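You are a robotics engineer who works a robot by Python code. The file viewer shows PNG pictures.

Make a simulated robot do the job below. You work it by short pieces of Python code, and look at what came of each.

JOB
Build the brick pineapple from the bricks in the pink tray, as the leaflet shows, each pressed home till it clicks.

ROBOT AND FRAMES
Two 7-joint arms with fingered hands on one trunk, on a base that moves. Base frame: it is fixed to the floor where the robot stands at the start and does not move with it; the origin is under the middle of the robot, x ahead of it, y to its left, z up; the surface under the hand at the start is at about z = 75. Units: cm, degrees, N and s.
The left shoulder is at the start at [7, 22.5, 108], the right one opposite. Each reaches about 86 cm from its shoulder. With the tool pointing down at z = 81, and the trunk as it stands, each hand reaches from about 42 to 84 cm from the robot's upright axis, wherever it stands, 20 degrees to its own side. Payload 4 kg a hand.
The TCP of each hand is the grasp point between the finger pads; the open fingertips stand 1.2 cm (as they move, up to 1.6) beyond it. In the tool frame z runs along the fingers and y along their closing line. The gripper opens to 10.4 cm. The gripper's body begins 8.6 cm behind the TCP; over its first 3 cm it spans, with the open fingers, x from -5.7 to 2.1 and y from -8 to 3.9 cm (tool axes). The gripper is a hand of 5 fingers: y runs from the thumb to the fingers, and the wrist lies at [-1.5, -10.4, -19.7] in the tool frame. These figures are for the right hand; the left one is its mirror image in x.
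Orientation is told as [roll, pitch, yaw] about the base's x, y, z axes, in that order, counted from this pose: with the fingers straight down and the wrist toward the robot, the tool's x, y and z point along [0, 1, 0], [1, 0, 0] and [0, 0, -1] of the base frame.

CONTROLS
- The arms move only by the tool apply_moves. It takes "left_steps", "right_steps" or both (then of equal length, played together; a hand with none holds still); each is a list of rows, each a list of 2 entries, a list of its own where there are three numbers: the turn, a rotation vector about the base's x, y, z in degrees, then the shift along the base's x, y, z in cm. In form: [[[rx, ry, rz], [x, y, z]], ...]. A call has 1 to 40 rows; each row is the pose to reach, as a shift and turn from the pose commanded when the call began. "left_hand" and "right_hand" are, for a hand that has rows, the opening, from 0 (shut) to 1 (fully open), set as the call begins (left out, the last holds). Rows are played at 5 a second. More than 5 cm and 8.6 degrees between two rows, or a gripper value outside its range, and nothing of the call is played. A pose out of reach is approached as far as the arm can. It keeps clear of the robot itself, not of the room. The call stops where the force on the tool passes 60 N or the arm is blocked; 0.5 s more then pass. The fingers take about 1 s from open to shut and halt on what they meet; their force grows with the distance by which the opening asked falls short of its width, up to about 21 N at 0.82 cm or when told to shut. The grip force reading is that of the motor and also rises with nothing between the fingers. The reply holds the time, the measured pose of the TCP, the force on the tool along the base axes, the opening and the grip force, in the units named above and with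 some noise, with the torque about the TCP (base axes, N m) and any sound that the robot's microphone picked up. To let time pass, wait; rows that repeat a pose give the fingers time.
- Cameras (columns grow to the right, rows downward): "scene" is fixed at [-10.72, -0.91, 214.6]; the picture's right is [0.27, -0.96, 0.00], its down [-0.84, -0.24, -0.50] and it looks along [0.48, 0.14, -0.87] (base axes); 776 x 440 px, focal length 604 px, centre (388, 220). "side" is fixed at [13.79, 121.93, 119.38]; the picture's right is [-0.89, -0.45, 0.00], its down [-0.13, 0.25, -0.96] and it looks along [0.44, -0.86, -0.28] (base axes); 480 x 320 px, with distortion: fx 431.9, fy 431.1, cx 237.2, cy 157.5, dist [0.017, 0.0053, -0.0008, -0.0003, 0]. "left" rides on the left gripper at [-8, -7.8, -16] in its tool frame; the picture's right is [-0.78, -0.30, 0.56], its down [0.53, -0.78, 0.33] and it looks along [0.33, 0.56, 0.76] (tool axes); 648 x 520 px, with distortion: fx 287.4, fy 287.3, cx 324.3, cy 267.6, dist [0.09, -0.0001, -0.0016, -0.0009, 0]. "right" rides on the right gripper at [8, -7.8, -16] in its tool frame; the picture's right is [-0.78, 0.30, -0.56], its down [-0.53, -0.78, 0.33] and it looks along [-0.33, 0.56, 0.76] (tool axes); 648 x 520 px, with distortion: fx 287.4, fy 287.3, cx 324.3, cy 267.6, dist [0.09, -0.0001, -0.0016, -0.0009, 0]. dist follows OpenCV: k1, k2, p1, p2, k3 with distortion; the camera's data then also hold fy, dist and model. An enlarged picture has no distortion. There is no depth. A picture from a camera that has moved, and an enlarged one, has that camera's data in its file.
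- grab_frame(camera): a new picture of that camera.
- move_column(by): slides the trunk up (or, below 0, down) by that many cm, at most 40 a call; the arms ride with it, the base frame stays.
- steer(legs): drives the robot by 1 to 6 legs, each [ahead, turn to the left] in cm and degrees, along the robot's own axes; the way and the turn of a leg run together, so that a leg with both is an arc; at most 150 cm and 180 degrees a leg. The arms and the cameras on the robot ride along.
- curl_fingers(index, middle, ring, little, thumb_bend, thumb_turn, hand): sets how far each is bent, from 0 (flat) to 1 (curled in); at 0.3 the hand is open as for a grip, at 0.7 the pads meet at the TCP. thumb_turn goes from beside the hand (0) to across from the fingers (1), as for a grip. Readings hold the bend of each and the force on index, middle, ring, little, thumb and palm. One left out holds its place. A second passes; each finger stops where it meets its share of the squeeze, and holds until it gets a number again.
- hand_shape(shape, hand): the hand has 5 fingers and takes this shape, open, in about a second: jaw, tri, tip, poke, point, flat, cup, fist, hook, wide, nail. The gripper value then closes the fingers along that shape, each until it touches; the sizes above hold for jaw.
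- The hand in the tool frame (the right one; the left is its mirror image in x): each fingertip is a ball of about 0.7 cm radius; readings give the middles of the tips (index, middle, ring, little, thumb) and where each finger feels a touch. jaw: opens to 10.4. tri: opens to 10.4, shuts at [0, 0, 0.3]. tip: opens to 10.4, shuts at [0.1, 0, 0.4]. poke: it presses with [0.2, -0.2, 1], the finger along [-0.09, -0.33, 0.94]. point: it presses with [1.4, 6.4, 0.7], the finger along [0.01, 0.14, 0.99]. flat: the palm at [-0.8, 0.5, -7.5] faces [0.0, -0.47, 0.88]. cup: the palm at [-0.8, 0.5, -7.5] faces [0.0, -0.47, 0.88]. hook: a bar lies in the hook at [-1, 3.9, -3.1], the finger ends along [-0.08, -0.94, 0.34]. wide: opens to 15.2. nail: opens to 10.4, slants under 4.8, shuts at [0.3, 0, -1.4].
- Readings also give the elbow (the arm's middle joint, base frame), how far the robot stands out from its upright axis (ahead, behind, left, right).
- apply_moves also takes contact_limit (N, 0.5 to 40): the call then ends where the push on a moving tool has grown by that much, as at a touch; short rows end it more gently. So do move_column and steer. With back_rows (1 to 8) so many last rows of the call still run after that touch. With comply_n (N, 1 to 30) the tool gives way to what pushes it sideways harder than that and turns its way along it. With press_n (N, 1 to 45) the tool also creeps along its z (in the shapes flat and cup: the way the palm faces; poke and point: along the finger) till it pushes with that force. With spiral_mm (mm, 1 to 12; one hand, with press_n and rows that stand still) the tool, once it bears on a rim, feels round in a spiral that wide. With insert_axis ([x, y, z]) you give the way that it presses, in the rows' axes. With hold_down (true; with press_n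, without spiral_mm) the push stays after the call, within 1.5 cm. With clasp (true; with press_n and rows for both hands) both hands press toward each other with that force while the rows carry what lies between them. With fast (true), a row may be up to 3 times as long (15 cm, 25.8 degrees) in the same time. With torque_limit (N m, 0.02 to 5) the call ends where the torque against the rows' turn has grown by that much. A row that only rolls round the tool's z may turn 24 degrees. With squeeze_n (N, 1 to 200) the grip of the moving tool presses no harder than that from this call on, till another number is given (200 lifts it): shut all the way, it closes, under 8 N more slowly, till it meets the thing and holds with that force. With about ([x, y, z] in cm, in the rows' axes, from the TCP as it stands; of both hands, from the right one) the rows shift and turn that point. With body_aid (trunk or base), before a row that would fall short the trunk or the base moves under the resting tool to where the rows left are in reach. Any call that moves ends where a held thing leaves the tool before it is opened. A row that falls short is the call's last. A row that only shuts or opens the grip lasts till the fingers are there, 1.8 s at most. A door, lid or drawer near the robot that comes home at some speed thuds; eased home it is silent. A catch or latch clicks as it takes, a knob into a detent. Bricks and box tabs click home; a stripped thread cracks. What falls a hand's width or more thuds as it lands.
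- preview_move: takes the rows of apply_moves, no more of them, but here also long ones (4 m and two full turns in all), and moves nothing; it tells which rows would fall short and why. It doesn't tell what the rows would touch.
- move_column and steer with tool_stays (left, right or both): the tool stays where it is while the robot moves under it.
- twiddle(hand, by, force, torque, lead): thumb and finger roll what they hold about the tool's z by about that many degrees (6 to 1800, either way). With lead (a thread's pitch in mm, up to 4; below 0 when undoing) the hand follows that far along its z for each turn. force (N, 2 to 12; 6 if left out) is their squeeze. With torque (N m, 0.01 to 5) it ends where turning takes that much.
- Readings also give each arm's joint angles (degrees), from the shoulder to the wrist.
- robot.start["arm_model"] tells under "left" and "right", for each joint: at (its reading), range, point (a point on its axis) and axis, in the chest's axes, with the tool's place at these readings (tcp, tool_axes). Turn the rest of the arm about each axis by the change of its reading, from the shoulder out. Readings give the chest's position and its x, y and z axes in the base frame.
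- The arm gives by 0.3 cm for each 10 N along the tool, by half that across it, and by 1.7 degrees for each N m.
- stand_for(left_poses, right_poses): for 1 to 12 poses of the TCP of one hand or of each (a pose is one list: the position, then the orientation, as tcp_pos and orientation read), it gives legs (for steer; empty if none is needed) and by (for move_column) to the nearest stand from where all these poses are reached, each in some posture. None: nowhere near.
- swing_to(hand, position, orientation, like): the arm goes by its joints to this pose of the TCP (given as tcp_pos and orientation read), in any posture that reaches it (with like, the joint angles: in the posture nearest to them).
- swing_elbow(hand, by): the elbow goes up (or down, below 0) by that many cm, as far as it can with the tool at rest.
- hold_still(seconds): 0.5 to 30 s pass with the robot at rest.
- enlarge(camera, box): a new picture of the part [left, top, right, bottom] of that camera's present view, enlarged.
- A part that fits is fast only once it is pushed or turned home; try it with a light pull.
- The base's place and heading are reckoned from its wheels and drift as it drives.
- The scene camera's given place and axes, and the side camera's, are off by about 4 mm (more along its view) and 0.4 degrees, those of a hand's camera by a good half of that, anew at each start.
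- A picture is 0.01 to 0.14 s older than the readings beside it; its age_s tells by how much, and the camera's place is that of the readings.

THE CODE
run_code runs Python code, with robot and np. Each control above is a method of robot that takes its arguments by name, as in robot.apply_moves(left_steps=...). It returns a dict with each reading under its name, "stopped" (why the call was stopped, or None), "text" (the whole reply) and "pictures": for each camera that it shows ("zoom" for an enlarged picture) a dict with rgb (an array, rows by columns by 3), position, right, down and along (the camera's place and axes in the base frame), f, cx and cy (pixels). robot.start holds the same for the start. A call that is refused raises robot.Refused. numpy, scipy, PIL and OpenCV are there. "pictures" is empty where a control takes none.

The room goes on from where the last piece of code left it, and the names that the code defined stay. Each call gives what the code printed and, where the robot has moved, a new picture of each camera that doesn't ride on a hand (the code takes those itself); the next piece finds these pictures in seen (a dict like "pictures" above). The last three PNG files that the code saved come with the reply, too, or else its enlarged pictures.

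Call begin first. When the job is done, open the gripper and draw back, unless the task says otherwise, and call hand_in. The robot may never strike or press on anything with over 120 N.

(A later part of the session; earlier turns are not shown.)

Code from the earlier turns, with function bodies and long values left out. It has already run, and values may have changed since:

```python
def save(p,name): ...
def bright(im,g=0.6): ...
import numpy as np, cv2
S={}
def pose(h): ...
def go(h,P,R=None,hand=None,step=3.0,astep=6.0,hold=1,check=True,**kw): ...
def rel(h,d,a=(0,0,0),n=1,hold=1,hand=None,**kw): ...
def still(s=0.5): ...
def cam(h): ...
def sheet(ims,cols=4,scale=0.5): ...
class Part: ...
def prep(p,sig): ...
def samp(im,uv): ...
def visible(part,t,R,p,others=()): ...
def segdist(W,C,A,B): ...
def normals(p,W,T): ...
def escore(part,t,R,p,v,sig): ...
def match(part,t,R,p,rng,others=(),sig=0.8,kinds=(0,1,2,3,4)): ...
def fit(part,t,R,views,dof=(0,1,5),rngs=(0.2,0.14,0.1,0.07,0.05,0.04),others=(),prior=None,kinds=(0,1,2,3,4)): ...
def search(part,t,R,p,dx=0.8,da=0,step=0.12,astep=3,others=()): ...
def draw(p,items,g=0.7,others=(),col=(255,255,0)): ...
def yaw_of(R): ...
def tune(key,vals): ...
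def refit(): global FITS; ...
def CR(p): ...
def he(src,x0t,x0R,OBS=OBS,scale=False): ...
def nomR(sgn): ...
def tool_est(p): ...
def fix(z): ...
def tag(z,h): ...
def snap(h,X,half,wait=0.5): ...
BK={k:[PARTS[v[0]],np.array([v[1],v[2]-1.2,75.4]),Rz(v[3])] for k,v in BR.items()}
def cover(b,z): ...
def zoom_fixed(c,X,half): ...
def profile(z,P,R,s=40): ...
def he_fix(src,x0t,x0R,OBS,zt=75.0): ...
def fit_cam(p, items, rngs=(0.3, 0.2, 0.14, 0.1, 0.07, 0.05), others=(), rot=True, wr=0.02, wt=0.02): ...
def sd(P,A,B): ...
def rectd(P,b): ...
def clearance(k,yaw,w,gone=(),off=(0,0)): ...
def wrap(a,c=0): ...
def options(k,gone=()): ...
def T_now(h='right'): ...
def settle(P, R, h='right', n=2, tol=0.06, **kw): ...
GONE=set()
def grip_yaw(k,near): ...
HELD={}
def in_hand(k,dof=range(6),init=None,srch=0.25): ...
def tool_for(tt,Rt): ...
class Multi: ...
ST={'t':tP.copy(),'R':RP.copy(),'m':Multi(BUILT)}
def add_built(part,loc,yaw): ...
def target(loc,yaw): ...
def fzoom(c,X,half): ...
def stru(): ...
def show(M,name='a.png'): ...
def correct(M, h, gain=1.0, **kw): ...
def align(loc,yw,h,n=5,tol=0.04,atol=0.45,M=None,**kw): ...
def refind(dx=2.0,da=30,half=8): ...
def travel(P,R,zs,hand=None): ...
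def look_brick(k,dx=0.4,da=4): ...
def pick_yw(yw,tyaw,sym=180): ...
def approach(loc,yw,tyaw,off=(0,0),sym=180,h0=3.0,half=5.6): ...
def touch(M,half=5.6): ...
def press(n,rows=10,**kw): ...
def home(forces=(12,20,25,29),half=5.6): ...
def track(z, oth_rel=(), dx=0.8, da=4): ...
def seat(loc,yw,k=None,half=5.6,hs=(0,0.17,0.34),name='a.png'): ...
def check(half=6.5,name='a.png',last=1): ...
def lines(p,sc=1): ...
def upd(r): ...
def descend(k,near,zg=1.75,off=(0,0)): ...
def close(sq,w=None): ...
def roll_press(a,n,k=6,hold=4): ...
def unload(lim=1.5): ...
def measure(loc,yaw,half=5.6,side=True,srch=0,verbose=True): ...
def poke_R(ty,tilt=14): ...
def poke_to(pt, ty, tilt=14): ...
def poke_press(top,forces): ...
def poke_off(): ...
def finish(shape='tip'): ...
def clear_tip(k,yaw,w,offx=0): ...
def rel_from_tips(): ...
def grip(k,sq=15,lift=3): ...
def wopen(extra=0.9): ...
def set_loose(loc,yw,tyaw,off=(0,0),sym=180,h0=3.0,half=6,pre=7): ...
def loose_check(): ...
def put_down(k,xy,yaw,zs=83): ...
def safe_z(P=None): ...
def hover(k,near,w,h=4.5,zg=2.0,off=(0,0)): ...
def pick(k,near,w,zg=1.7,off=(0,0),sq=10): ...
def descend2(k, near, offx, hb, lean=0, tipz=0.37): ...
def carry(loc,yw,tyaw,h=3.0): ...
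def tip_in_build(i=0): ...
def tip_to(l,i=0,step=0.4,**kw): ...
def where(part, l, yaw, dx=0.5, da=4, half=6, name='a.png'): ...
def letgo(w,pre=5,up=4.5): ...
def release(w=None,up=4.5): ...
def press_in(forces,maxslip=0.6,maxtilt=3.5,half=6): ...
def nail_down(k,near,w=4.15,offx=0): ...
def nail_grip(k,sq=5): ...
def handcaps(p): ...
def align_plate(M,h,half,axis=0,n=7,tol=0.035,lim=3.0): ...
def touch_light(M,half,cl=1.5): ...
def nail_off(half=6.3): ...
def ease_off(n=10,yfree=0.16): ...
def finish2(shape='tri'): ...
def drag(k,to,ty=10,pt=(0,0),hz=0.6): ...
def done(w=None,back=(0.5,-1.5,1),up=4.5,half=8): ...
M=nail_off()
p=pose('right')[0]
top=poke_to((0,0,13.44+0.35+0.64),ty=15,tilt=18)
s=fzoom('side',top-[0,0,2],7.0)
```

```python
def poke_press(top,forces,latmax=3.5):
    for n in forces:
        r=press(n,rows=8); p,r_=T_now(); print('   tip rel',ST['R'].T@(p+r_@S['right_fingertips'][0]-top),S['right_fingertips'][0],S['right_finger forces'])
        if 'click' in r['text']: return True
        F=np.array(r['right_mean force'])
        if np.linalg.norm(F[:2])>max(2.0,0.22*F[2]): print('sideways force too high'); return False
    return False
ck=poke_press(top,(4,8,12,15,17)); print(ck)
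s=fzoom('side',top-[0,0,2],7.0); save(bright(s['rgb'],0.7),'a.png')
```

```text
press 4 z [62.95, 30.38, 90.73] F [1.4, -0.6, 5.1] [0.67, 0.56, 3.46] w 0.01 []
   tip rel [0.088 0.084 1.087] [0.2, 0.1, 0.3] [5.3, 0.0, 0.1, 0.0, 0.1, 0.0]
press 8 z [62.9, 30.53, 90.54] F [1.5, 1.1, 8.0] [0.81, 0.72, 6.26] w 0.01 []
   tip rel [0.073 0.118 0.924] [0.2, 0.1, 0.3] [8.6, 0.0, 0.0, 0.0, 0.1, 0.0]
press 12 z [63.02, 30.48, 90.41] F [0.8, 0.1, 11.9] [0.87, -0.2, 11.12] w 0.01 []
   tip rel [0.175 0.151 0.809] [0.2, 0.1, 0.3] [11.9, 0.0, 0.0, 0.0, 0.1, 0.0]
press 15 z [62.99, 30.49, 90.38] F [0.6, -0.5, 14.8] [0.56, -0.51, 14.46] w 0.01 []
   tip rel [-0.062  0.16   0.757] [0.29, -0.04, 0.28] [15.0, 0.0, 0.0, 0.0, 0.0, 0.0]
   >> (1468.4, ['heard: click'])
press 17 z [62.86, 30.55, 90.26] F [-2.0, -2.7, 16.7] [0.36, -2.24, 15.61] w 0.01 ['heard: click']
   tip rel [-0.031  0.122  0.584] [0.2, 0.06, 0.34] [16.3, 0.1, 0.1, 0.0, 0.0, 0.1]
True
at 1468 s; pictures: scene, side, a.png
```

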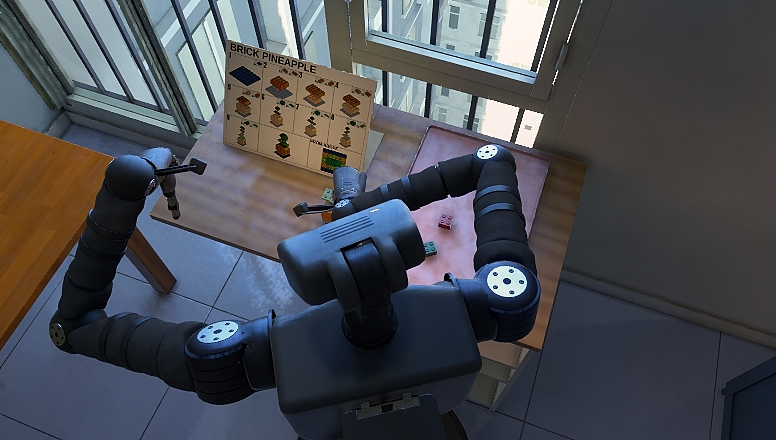

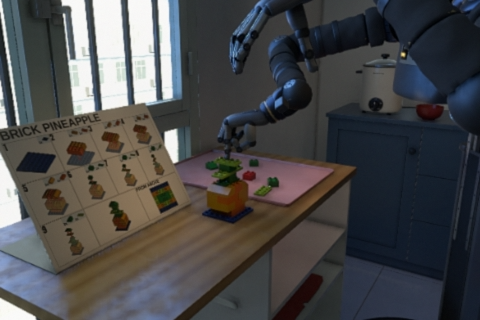

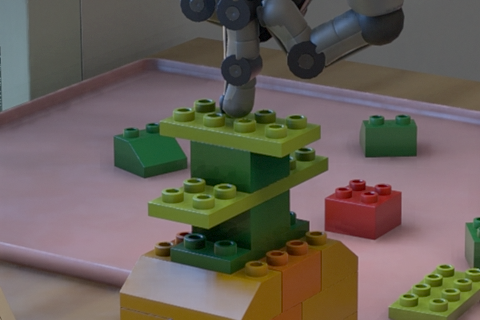

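```python
_=finish2('tri')
print(options('g2_c',GONE), safe_z())
```

```text
flex 0 F [-3.05, -3.55, 16.52]
  F [-3.85, -2.1, 15.24] [0.24, 0.25, 0.4]
  F [-2.84, -0.84, 11.98] [0.24, 0.45, 0.42]
  F [-1.53, -0.21, 9.04] [0.24, 0.45, 0.42]
  F [-0.61, 0.18, 6.59] [0.18, 0.36, 0.41]
  F [-0.36, 0.71, 5.23] [0.18, 0.36, 0.41]
  F [0.22, 0.83, 3.12] [0.18, 0.36, 0.41]
  F [0.05, 0.32, 0.65] [0.18, 0.36, 0.41]
None
build [62.964 30.639 75.   ] -5.95 moved [-0.014 -0.024  0.   ] 0.14 q 0.59
  part at [ 0.    0.   13.44] off [-0.002 -0.003  0.009] [-0.387  0.05  -0.017] q 0.72
[('along', 31, np.float64(0.49), 'lP4_a'), ('across', 121, np.float64(-0.15), 'lP4_a'), ('across', -59, np.float64(0.21), 'lP4_a')] 94.58
at 1483 s; pictures: scene, side, b.png
```

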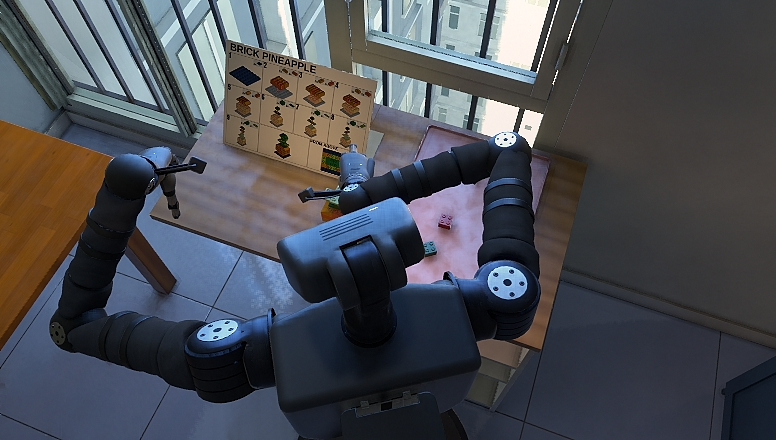

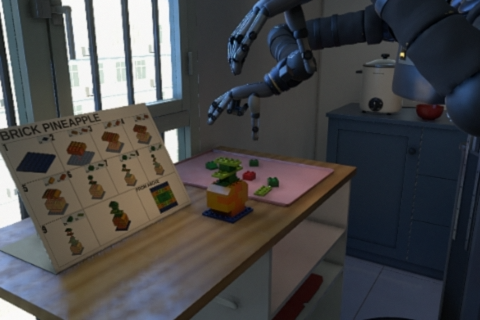

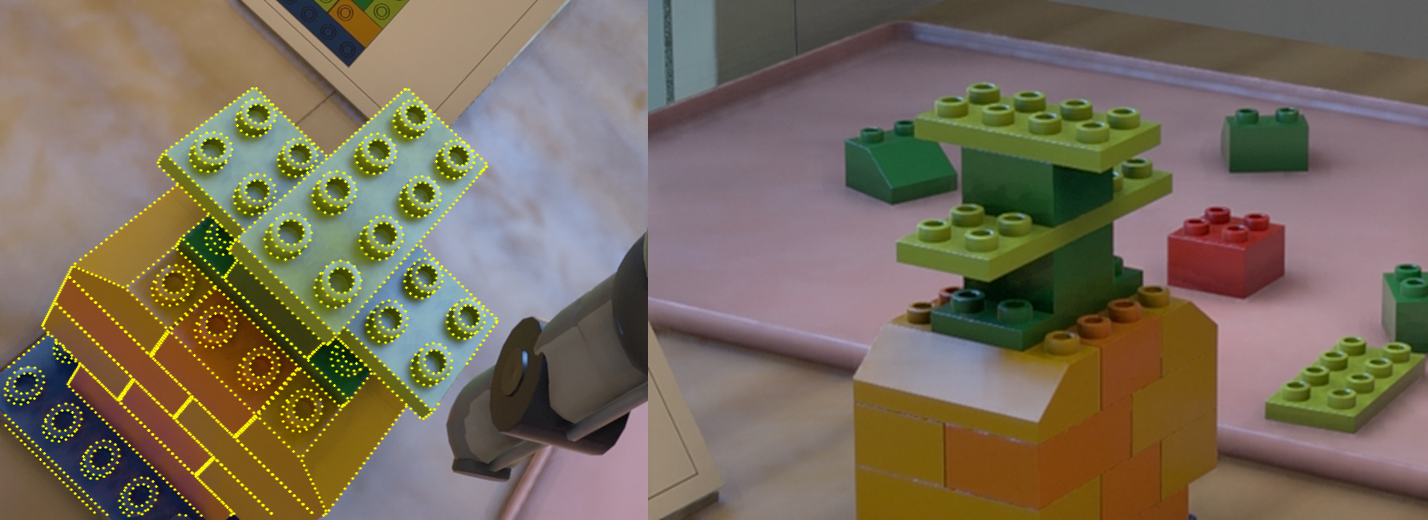

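```python
go('right',[69,10,96],25,hand=4.7/10.4); go('right',[68,6,84],31)
pick('g2_c',31,4.7,zg=1.68)
```

```text
q [65.0, 61.1, -110.5, 127.4, 10.9, -61.2, 91.8] elbow [57.22, -27.0, 114.71]
g2_c seen [60.113  7.024 75.37 ] 30.83 q 0.93 moved [0.011 0.031 0.   ]
  to go [-0.027  0.05  -0.001] brick z 75.3 q 0.91 tool [-0.009  0.087 -0.234]
expected [0.057 0.005 1.681]
  w 2.75 gf 10.1 [4.5, 4.5, 0.0, 0.0, 9.0, 0.0] [[0.77, 2.0, 0.37], [-0.92, 1.99, 0.38], [0.06, -2.2, 0.33]] [-0.19, 0.46, 0.27]
  w 2.75 gf 10.2 [4.4, 4.5, 0.1, 0.0, 9.0, 0.1] [[0.77, 2.0, 0.37], [-0.92, 1.99, 0.38], [0.06, -2.2, 0.33]] [-0.17, 0.03, 0.15]
r pos [60.07, 6.93, 80.02] ori [0.1, 0.2, 30.6] F [-0.5, 0.7, -0.8] w 2.75 ff [4.6, 4.6, 0.0, 0.1, 9.1, 0.1] stop: None []
in hand [ 0.048 -0.039  1.611] world tilt/yaw [-0.723  0.54  30.251] q 0.93
at 1497 s; pictures: scene, side, a.png
```

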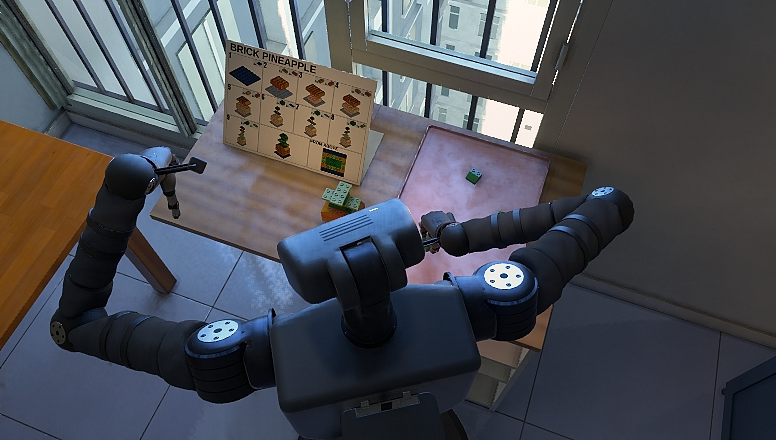

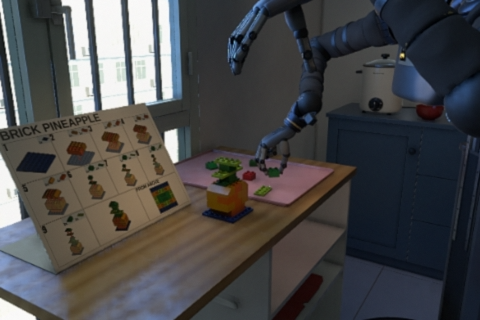

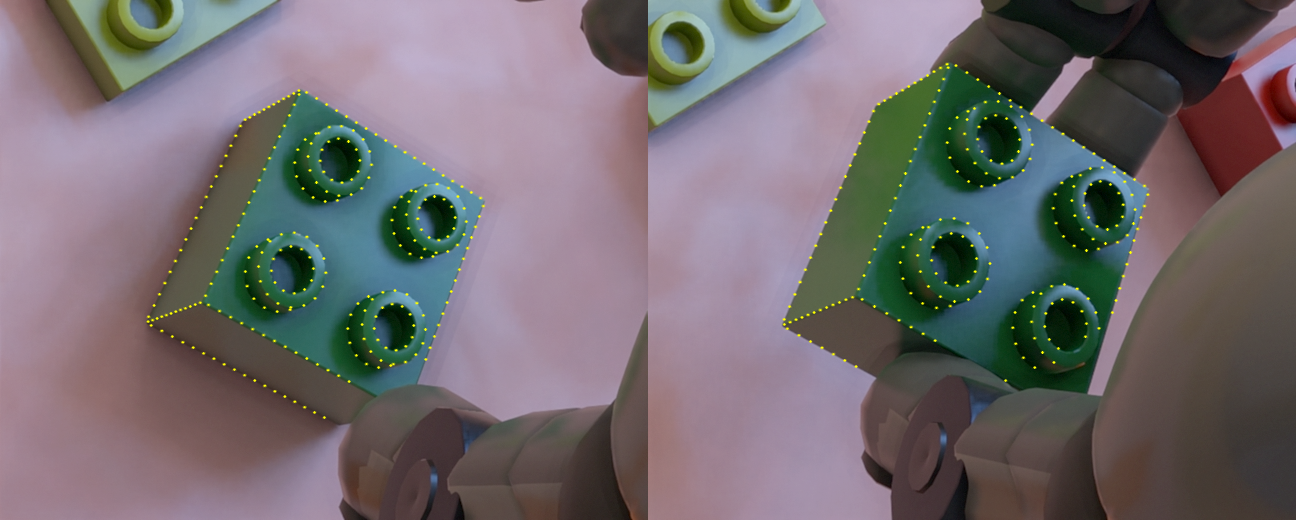

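```python
def align(loc,yw,h,n=6,tol=0.04,atol=0.5,M=None,**kw):
    M=M or measure(loc,yw,**kw)
    for i in range(n):
        if np.linalg.norm(M['e'][:2])<tol and abs(M['a'][2])<atol and np.linalg.norm(M['a'][:2])<0.8 and abs(M['e'][2]-h)<0.15: break
        if M['q']<0.45 or M['qc']<0.47: show(M); raise RuntimeError('poor fit')
        g=0.7 if np.linalg.norm(M['e'][:2])<0.2 else 1
        M2=dict(M); M2['e']=M['e']*[g,g,1]
        r=correct(M2,h,gain=0.65 if np.linalg.norm(M['a'])<2 else 1,contact_limit=2)
        if r['stopped']: print('STOP',r['stopped'])
        M=measure(loc,yw,**kw)
    return M
def approach2(loc,yw,tyaw,sym,h0=2.5,half=6.5,off=(0,0)):
    yw=pick_yw(yw,tyaw,sym); HELD['loc'],HELD['yw']=loc,yw; lo=np.array(loc)+[off[0],off[1],0]
    carry(lo,yw,tyaw,h0)
    M=measure(lo,yw,half=half,srch=0.25); show(M)
    assert M['q']>0.45 and M['qc']>0.47
    return M
go('right',[67,6,84],40); go('right',[67,10,96],84)
M=approach2((0,0,14.08),0,84,90)
correct(M,1.0,contact_limit=2)
M=align(HELD['loc'],HELD['yw'],0.65,half=6.5); show(M)
if np.linalg.norm(M['e'][:2])<0.05: M=touch_light(M,6.5,cl=2)
```

```text
tool [63.035 30.657 93.19 ] [ 0.757 -0.478 84.399]
q [95.7, 29.2, -115.2, 96.5, 83.4, -30.4, 15.5] [63.47, -8.74, 124.72]
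err [-0.064  0.014  2.485] rot [0.01 0.72 0.33] | cam1 [-0.05  0.04  2.43] | q 0.93 0.75 build q 0.64 0.54 moved [ 0.    0.1  -0.21] rel [ 0.08 -0.11  1.52]
err [ 0.01  -0.012  1.092] rot [ 0.27 -0.19 -0.16] | cam1 [ 0.01 -0.    1.07] | q 0.87 0.73 build q 0.63 0.55 moved [ 0.05 -0.06  0.01] rel [ 0.08 -0.11  1.54]
err [0.023 0.013 0.603] rot [ 0.61 -0.18 -1.16] | cam1 [0.02 0.02 0.59] | q 0.88 0.73 build q 0.64 0.57 moved [-0.05  0.01 -0.04] rel [ 0.1  -0.11  1.55]
err [-0.    -0.011  0.657] rot [-0.16  0.2  -0.13] | cam1 [ 0.   -0.    0.65] | q 0.92 0.75 build q 0.63 0.56 moved [ 0.03 -0.04  0.03] rel [ 0.11 -0.12  1.54]
stopped
err [ 0.013 -0.005  0.35 ] rot [ 0.1  -0.21  0.14] | cam1 [0.01 0.01 0.33] | q 0.89 0.75 build q 0.62 0.57 moved [-0.09 -0.04  0.62] rel [ 0.07 -0.11  1.54]
[-0.24, -0.77, 0.79] [4.6, 4.5, 0.0, 0.1, 9.4, 0.0]
at 1511 s; pictures: scene, side, a.png
```

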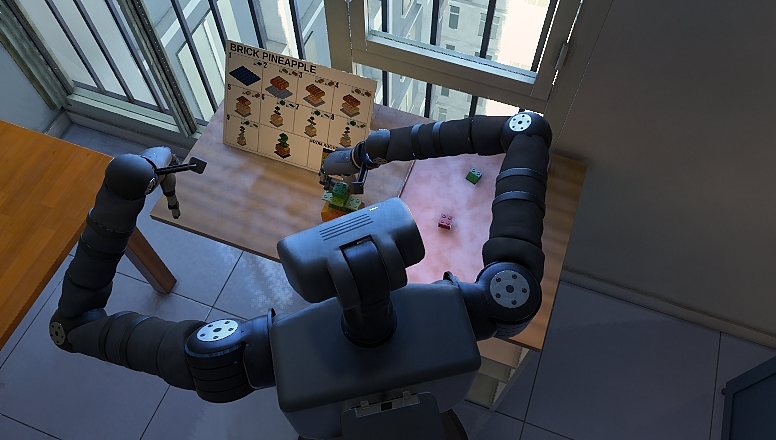

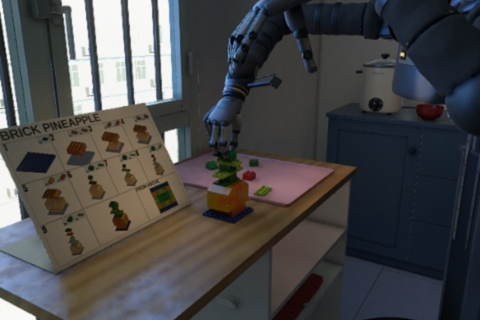

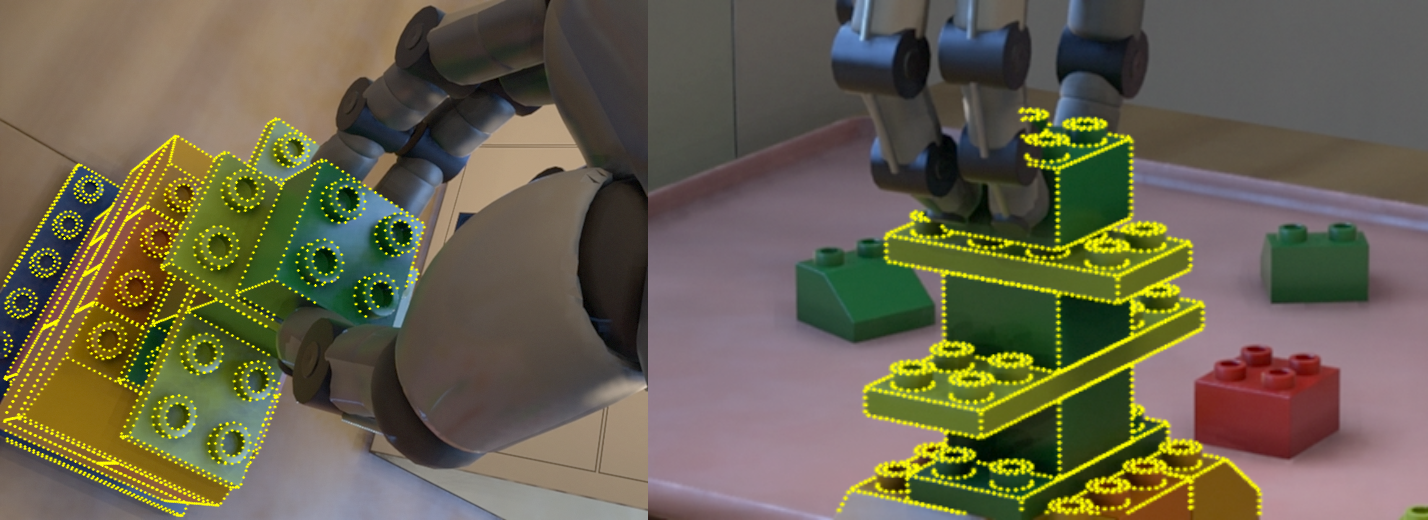

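```python
M,ck=press_in((8,13,17),half=6.5); print(ck)
if ck: _=done(half=8)
```

```text
press 8 z [63.0, 30.78, 90.8] F [-1.3, -1.6, 8.3] [-0.1, -1.54, 6.61] w 2.47 []
err [ 0.012 -0.003  0.291] rot [-0.56 -0.83 -0.38] | cam1 [0.02 0.01 0.26] | q 0.92 0.76 build q 0.61 0.58 moved [ 0.   -0.01 -0.04] rel [ 0.02 -0.12  1.48]
   >> (1515.5, ['heard: click'])
press 13 z [62.94, 30.82, 90.45] F [0.7, -2.4, 14.1] [0.36, -1.69, 10.29] w 2.47 ['heard: click']
True
unloaded [0.2, -0.18, 4.32] [11.1, 9.9, 0.1, 0.1, 21.5, 0.0]
r pos [63.04, 30.79, 90.43] ori [0.2, 0.0, 85.0] F [0.1, 0.4, 0.2] w 4.3 ff [0.1, 0.1, 0.1, 0.0, 0.1, 0.0] stop: None ["right joints allow a turn about the tool's z of: [0.0, 0.0]"]
build [62.876 30.635 75.   ] -5.43 moved [-0.034  0.036  0.   ] 0.16 q 0.47
  part at [ 0.    0.   14.08] off [ 0.003 -0.008  0.012] [-0.244  0.027 -0.063] q 0.68
at 1527 s; pictures: scene, side, a.png, b.png
```

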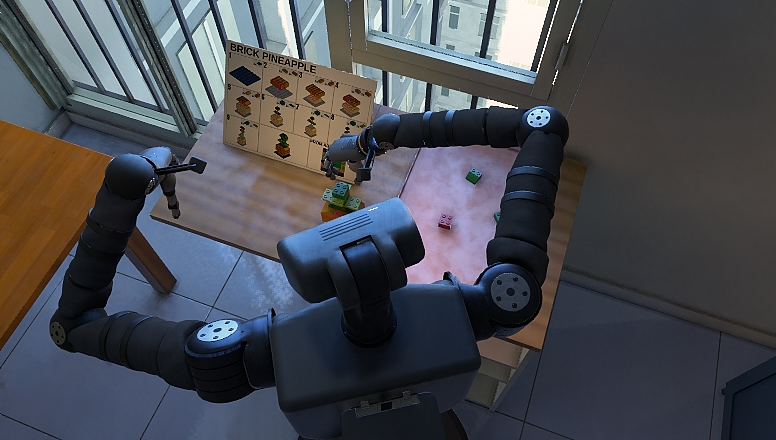

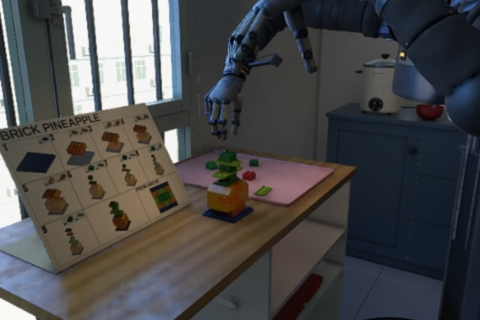

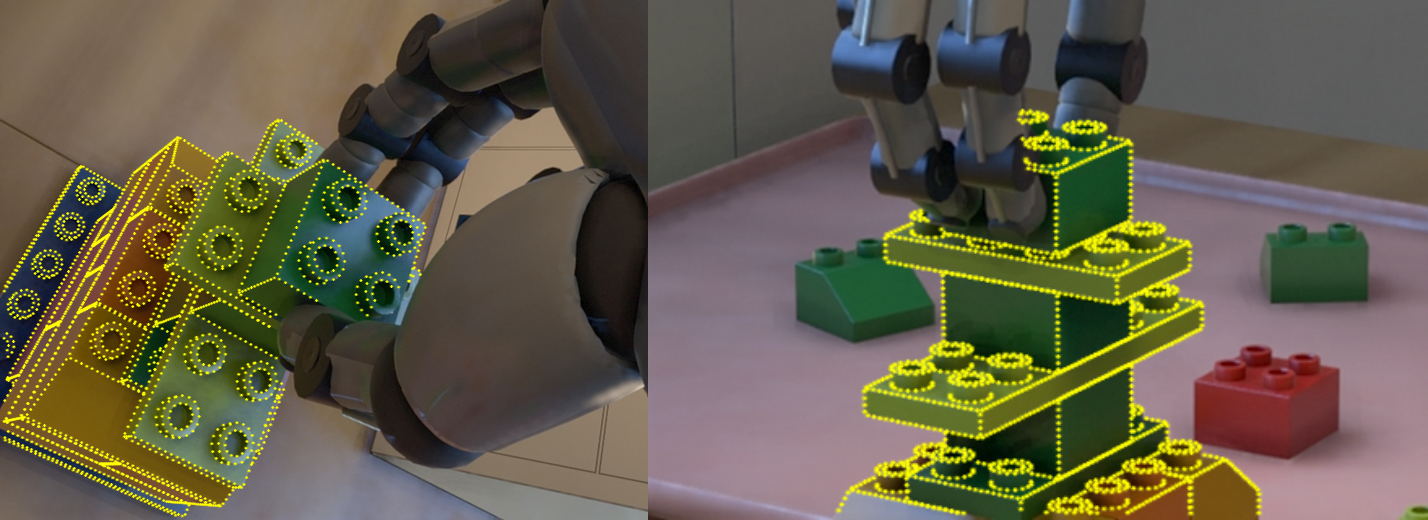

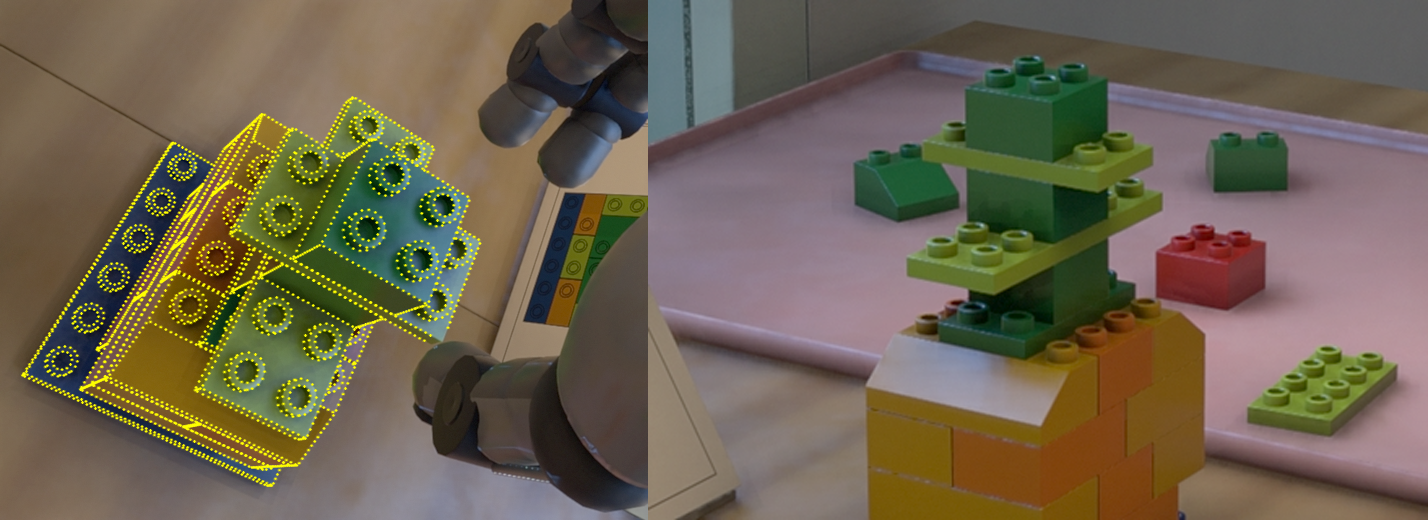

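```python
go('right',[67,12,98],60); go('right',[68,9,92],10); go('right',[66,10,84],1)
z0=nail_down('lP4_a',1)
z=snap('right',BK['lP4_a'][1],5); s=fzoom('side',BK['lP4_a'][1],7); print(S['right_joint angles'])
save(np.hstack([draw(z,[tuple(BK['lP4_a'])]),cv2.resize(bright(s['rgb'],0.7),(780,520))]),'a.png')
```

```text
tips [ 0.02  2.92 -1.44] [ 0.1  -2.94 -1.42]
lP4_a seen [60.405 13.586 75.37 ] 90.91 q 0.94 moved [-0.092  0.094  0.   ]
[ 0.006 -0.051  1.341]
touch [0.023 0.073 0.098] [1.7, 0.1, 0.0, 0.0, 0.0, 0.0] [[0.47, 2.31, -0.62], None, None, None, None]
[66.1, 33.1, -118.3, 108.2, 20.6, -81.0, 128.2]
at 1544 s; pictures: scene, side, a.png
```

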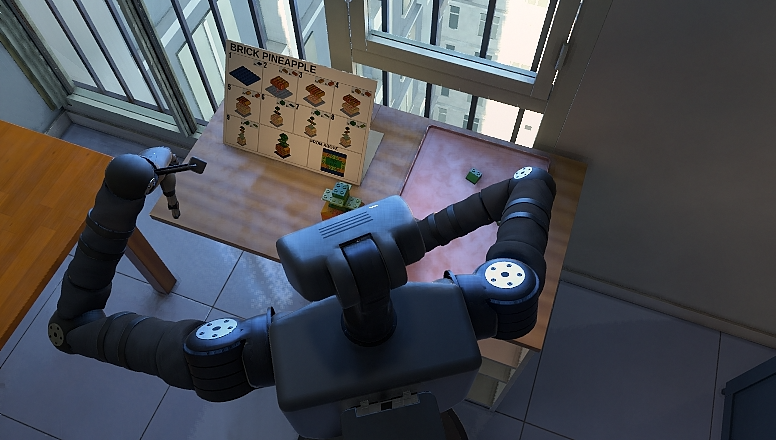

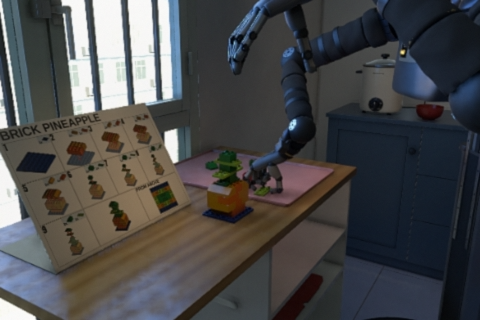

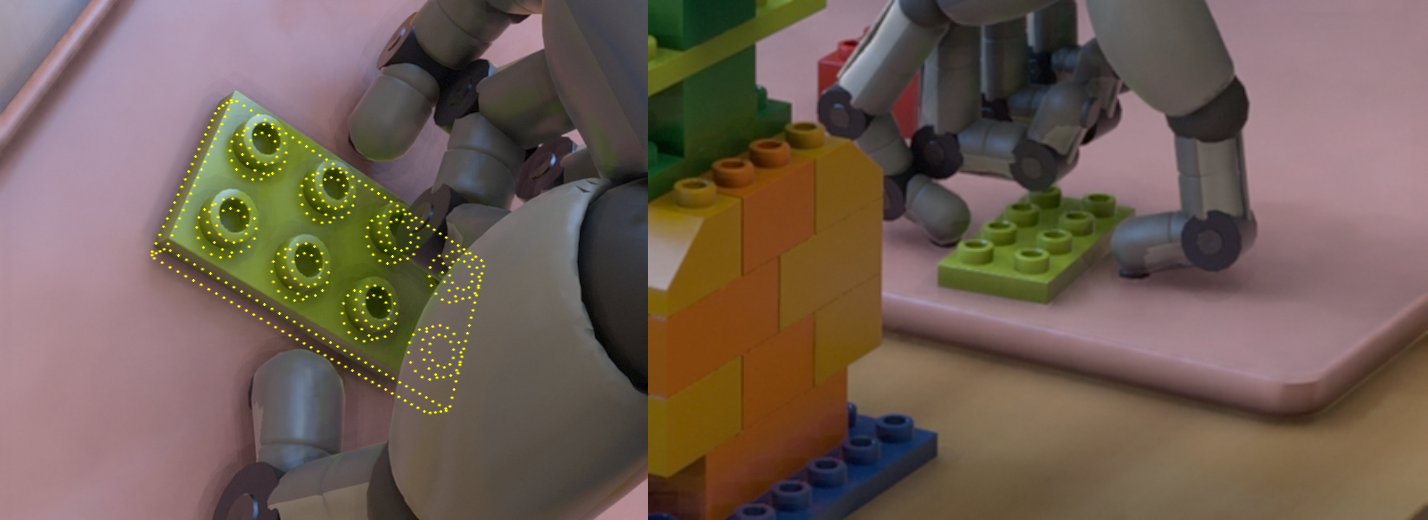

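```python
z,it=nail_grip('lP4_a'); save(draw(z,[it]),'b.png')
go('right',[63,11,83],1); go('right',[68,10,90],0); go('right',[67,12,97],-5)
z,it=in_hand('lP4_a',srch=0.2); print(S['right_joint angles'],safe_z())
M=approach2((0,0,16.0),90,-5,180); print(S['right_finger forces'],S.get('right_touch'))
```

```text
press 3 z [60.45, 13.59, 74.76] F [0.5, -1.4, 3.7] [-0.06, -0.08, 2.64] w 4.3 []
r pos [60.28, 13.39, 74.73] ori [-0.1, 0.2, 1.1] F [-1.2, 0.6, 2.7] w 2.74 ff [6.5, 0.1, 0.1, 0.1, 6.0, 0.1] stop: None ["right joints allow a turn about the tool's z of: [80.0, -360.0]"]
5.2 [[0.19, 1.97, -1.42], [0.21, -2.21, -1.47]] [[0.13, 1.56, -1.02], None, None, None, [-0.02, -1.72, -0.96]]
expected [ 0.066  0.014 -0.595]
None
r pos [60.3, 13.56, 77.03] ori [-0.1, 0.1, 1.0] F [-0.1, -0.1, 0.8] w 2.69 ff [4.7, 0.0, 0.0, 0.0, 4.7, 0.0] stop: None []
[[0.19, 1.97, -1.42], [0.21, -2.21, -1.47]] [[0.01, 1.47, -1.11], None, None, None, [-0.05, -1.62, -1.01]]
in hand [ 0.077 -0.105 -0.537] world tilt/yaw [ 0.928  5.095 92.502] q 0.94
in hand [ 0.053 -0.105 -0.493] world tilt/yaw [ 1.259  8.433 86.421] q 0.95
[91.2, 46.3, -105.2, 123.0, 48.6, -91.8, 113.4] 96.5
tool [63.024 30.603 93.006] [ 8.249 -0.844 -7.16 ]
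q [83.2, 15.1, -102.9, 99.5, 45.0, -92.1, 127.6] [61.73, -0.51, 118.89]
err [-0.067  0.006  2.278] rot [-2.93 -3.78 -0.97] | cam1 [-0.06 -0.    2.25] | q 0.95 0.73 build q 0.59 0.55 moved [-0.05 -0.    0.15] rel [ 0.04 -0.16 -0.49]
[4.2, 0.0, 0.1, 0.0, 4.3, 0.1] [[-0.11, 1.39, -0.9], None, None, None, [-0.2, -1.72, -0.78]]
at 1558 s; pictures: scene, side, b.png, a.png
```

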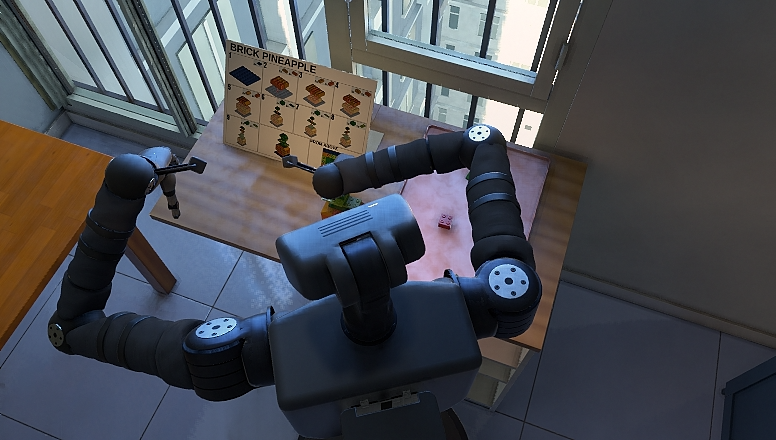

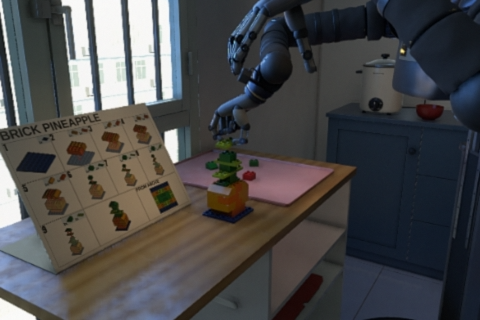

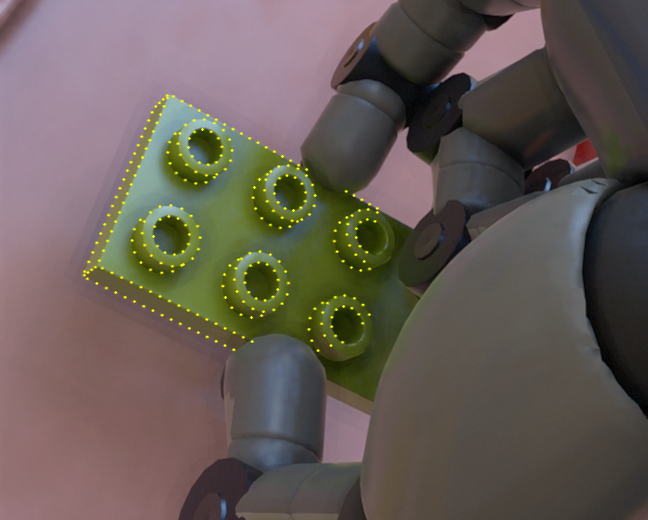

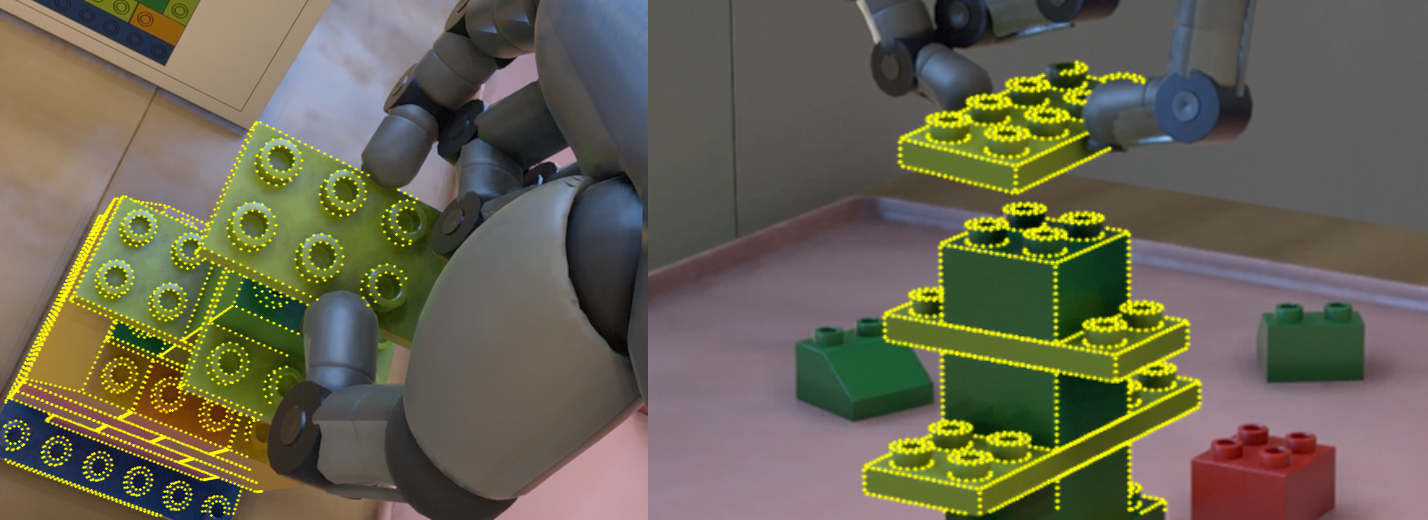

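```python
M=align_plate(M,1.1,6.5,axis=0,n=1)
M=align_plate(M,0.7,6.5,axis=0); show(M)
if np.linalg.norm(M['e'][:2])<0.05: M=touch_light(M,6.5)
```

```text
err [ 0.156 -0.062  1.161] rot [-3.31 -1.36  0.06] | cam1 [ 0.15 -0.06  1.16] | q 0.92 0.71 build q 0.55 0.59 moved [-0.02  0.04  0.01] rel [ 0.03 -0.14 -0.47]
err [-0.025 -0.037  0.74 ] rot [-2.23 -0.49  0.08] | cam1 [-0.03 -0.04  0.72] | q 0.94 0.72 build q 0.56 0.62 moved [0.05 0.08 0.03] rel [ 0.03 -0.15 -0.49]
err [-0.019 -0.006  0.624] rot [-2.11 -0.56  0.11] | cam1 [-0.02 -0.01  0.6 ] | q 0.93 0.74 build q 0.56 0.62 moved [-0.02 -0.07 -0.05] rel [ 0.04 -0.15 -0.49]
stopped
err [0.011 0.005 0.35 ] rot [-0.22 -0.4  -0.01] | cam1 [0.01 0.01 0.34] | q 0.95 0.74 build q 0.55 0.62 moved [ 0.01 -0.   -0.04] rel [ 0.04 -0.14 -0.5 ]
[-0.43, -0.11, 0.49] [4.5, 0.0, 0.1, 0.0, 4.9, 0.0]
at 1565 s; pictures: scene, side, a.png
```

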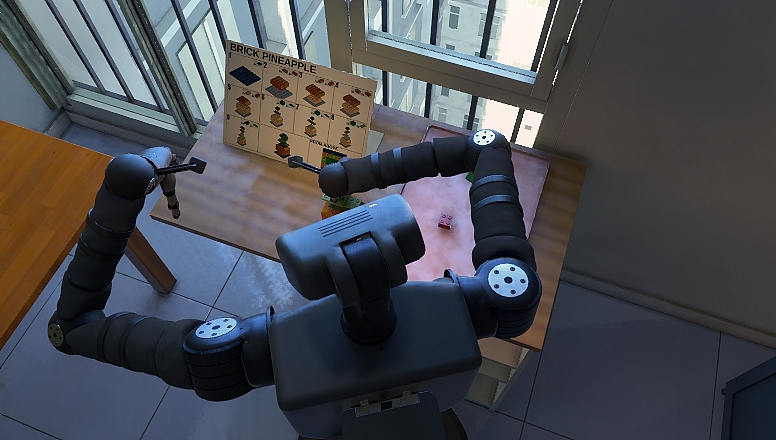

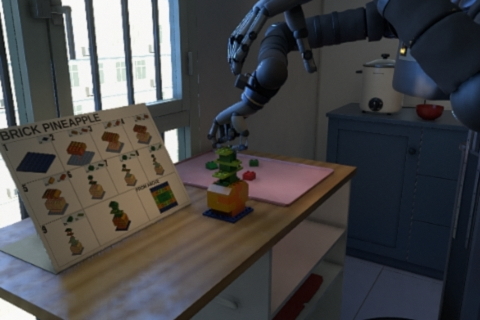

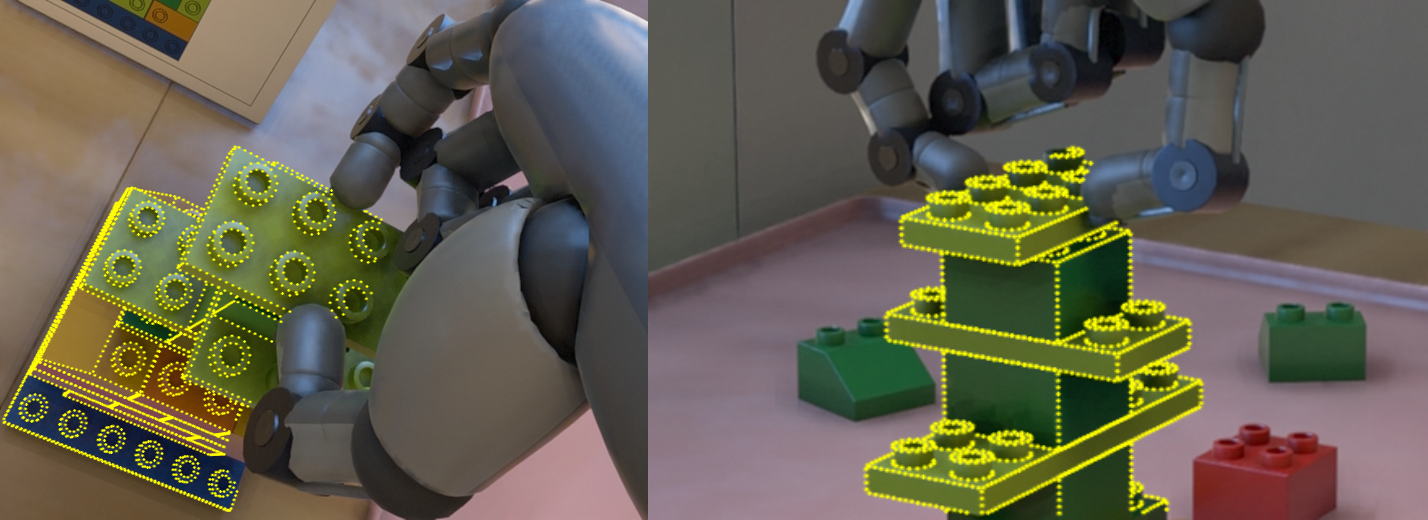

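```python
M=nail_off()
rel('right',[0,0,2],n=2)
upd(robot.hand_shape(shape='poke',hand='right')); still(1)
p=pose('right')[0]; go('right',p,poke_R(15,18))
top=poke_to((0,0,16.0+0.35+0.64),ty=15,tilt=18)
s=fzoom('side',top-[0,0,2],7.0); save(bright(s['rgb'],0.7),'a.png')
```

```text
4.11 [0.1, 0.1, 0.0, 0.1, 0.1, 0.0]
build [62.867 30.596 75.   ] -5.59 moved [-0.035 -0.011  0.   ] -0.1 q 0.52
seat: off [0.008 0.01  0.345] rot [ 0.064 -0.415  0.028] q 0.75
build [62.814 30.601 75.   ] -5.43 moved [-0.053  0.005  0.   ] 0.17 q 0.57
off [-0.084 -0.019 -0.02 ]
touch tip rel [0.249 0.098 0.97 ] [0.7, 0.1, 0.0, 0.0, 0.0, 0.0]
at 1581 s; pictures: scene, side, b.png, a.png
```

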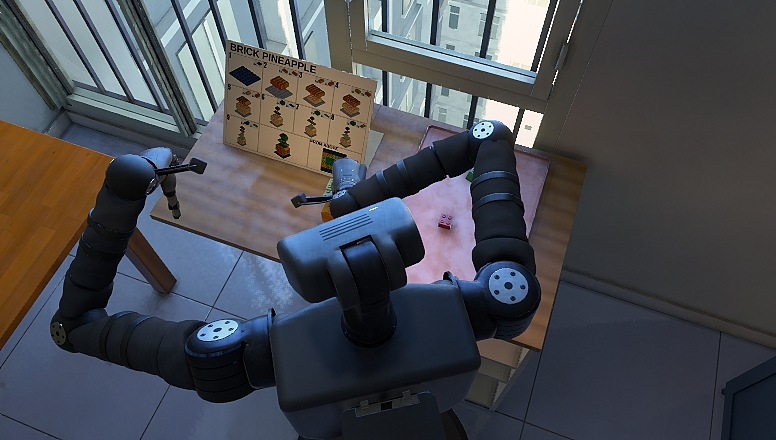

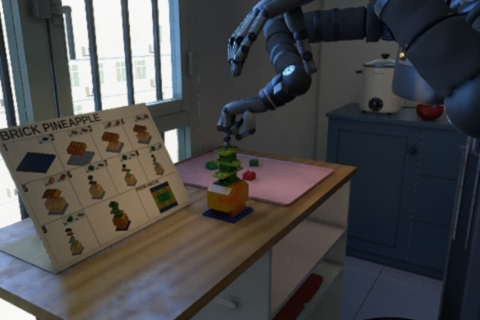

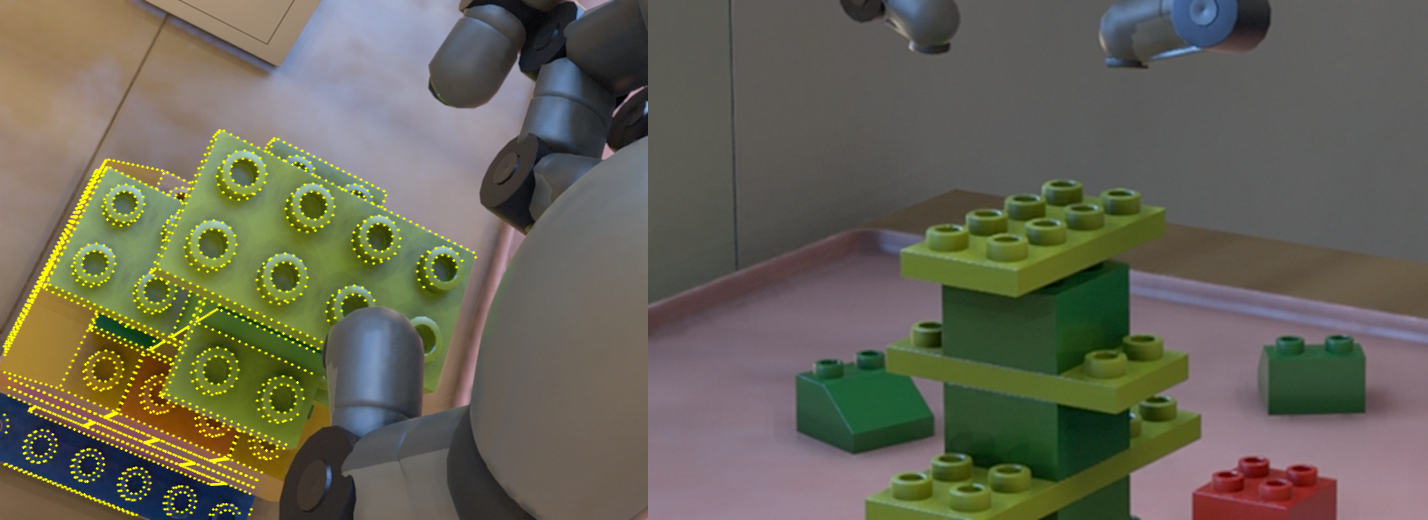

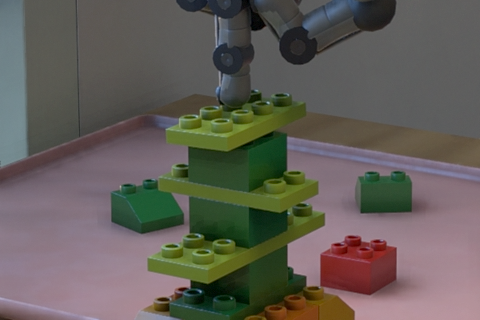

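```python
rel('right',[0,0,0.35],n=2); rel('right',ST['R']@np.array([-0.25,-0.08,0]),n=1,hold=2)
r=rel('right',[0,0,-1.0],n=8,contact_limit=1.5); p,r_=T_now(); l=ST['R'].T@(p+r_@S['right_fingertips'][0]-top)
print('touch' if r['stopped'] else 'NO TOUCH',l,S['right_finger forces'],S.get('right_touch'))
if np.linalg.norm(l[:2])<0.3:
    ck=poke_press(top,(4,8,12,14,16,18)); print(ck)
s=fzoom('side',top-[0,0,6],11.0); save(bright(s['rgb'],0.7),'a.png')
```

```text
touch [0.035 0.098 0.803] [0.5, 0.0, 0.0, 0.0, 0.0, 0.1] [[0.21, -0.35, 0.5], None, None, None, None]
press 4 z [62.73, 30.39, 92.72] F [1.1, 0.5, 5.2] [0.35, -0.11, 3.51] w 0.0 []
   tip rel [-0.014  0.08   0.615] [0.23, 0.11, 0.27] [5.0, 0.1, 0.0, 0.0, 0.0, 0.1]
press 8 z [62.7, 30.37, 92.56] F [2.0, 0.1, 7.1] [1.69, 0.45, 6.51] w 0.0 []
   tip rel [-0.059  0.09   0.462] [0.23, 0.11, 0.27] [7.9, 0.0, 0.0, 0.0, 0.0, 0.0]
   >> (1590.0, ['heard: click'])
press 12 z [62.75, 30.41, 92.5] F [1.7, -0.8, 12.2] [1.03, -0.5, 10.75] w 0.0 ['heard: click']
   tip rel [0.004 0.028 0.295] [0.19, 0.06, 0.31] [13.5, 0.0, 0.0, 0.1, 0.1, 0.1]
True
at 1590 s; pictures: scene, side, a.png
```

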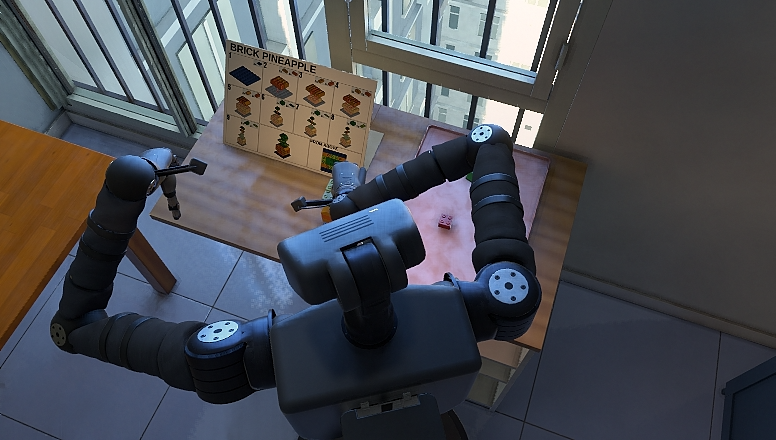

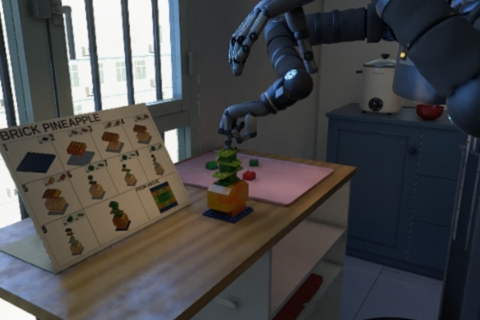

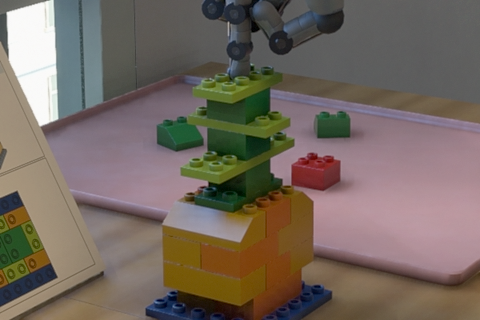

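```python
_=finish2('tip')
```

```text
flex 0.1 F [1.46, -1.15, 12.11]
  F [1.14, -0.55, 10.08] [0.2, 0.05, 0.31]
  F [1.06, 0.58, 7.63] [0.2, 0.05, 0.31]
  F [0.98, -0.41, 4.55] [0.19, 0.04, 0.29]
  F [0.89, 0.38, 2.37] [0.19, 0.04, 0.29]
  F [-0.08, -0.08, 0.71] [0.23, -0.07, 0.26]
None
build [62.888 30.678 75.   ] -5.9 moved [0.074 0.077 0.   ] -0.47 q 0.56
  part at [ 0.  0. 16.] off [-0.003  0.     0.01 ] [-0.299  0.07  -0.003] q 0.72
at 1601 s; pictures: scene, side, b.png
```

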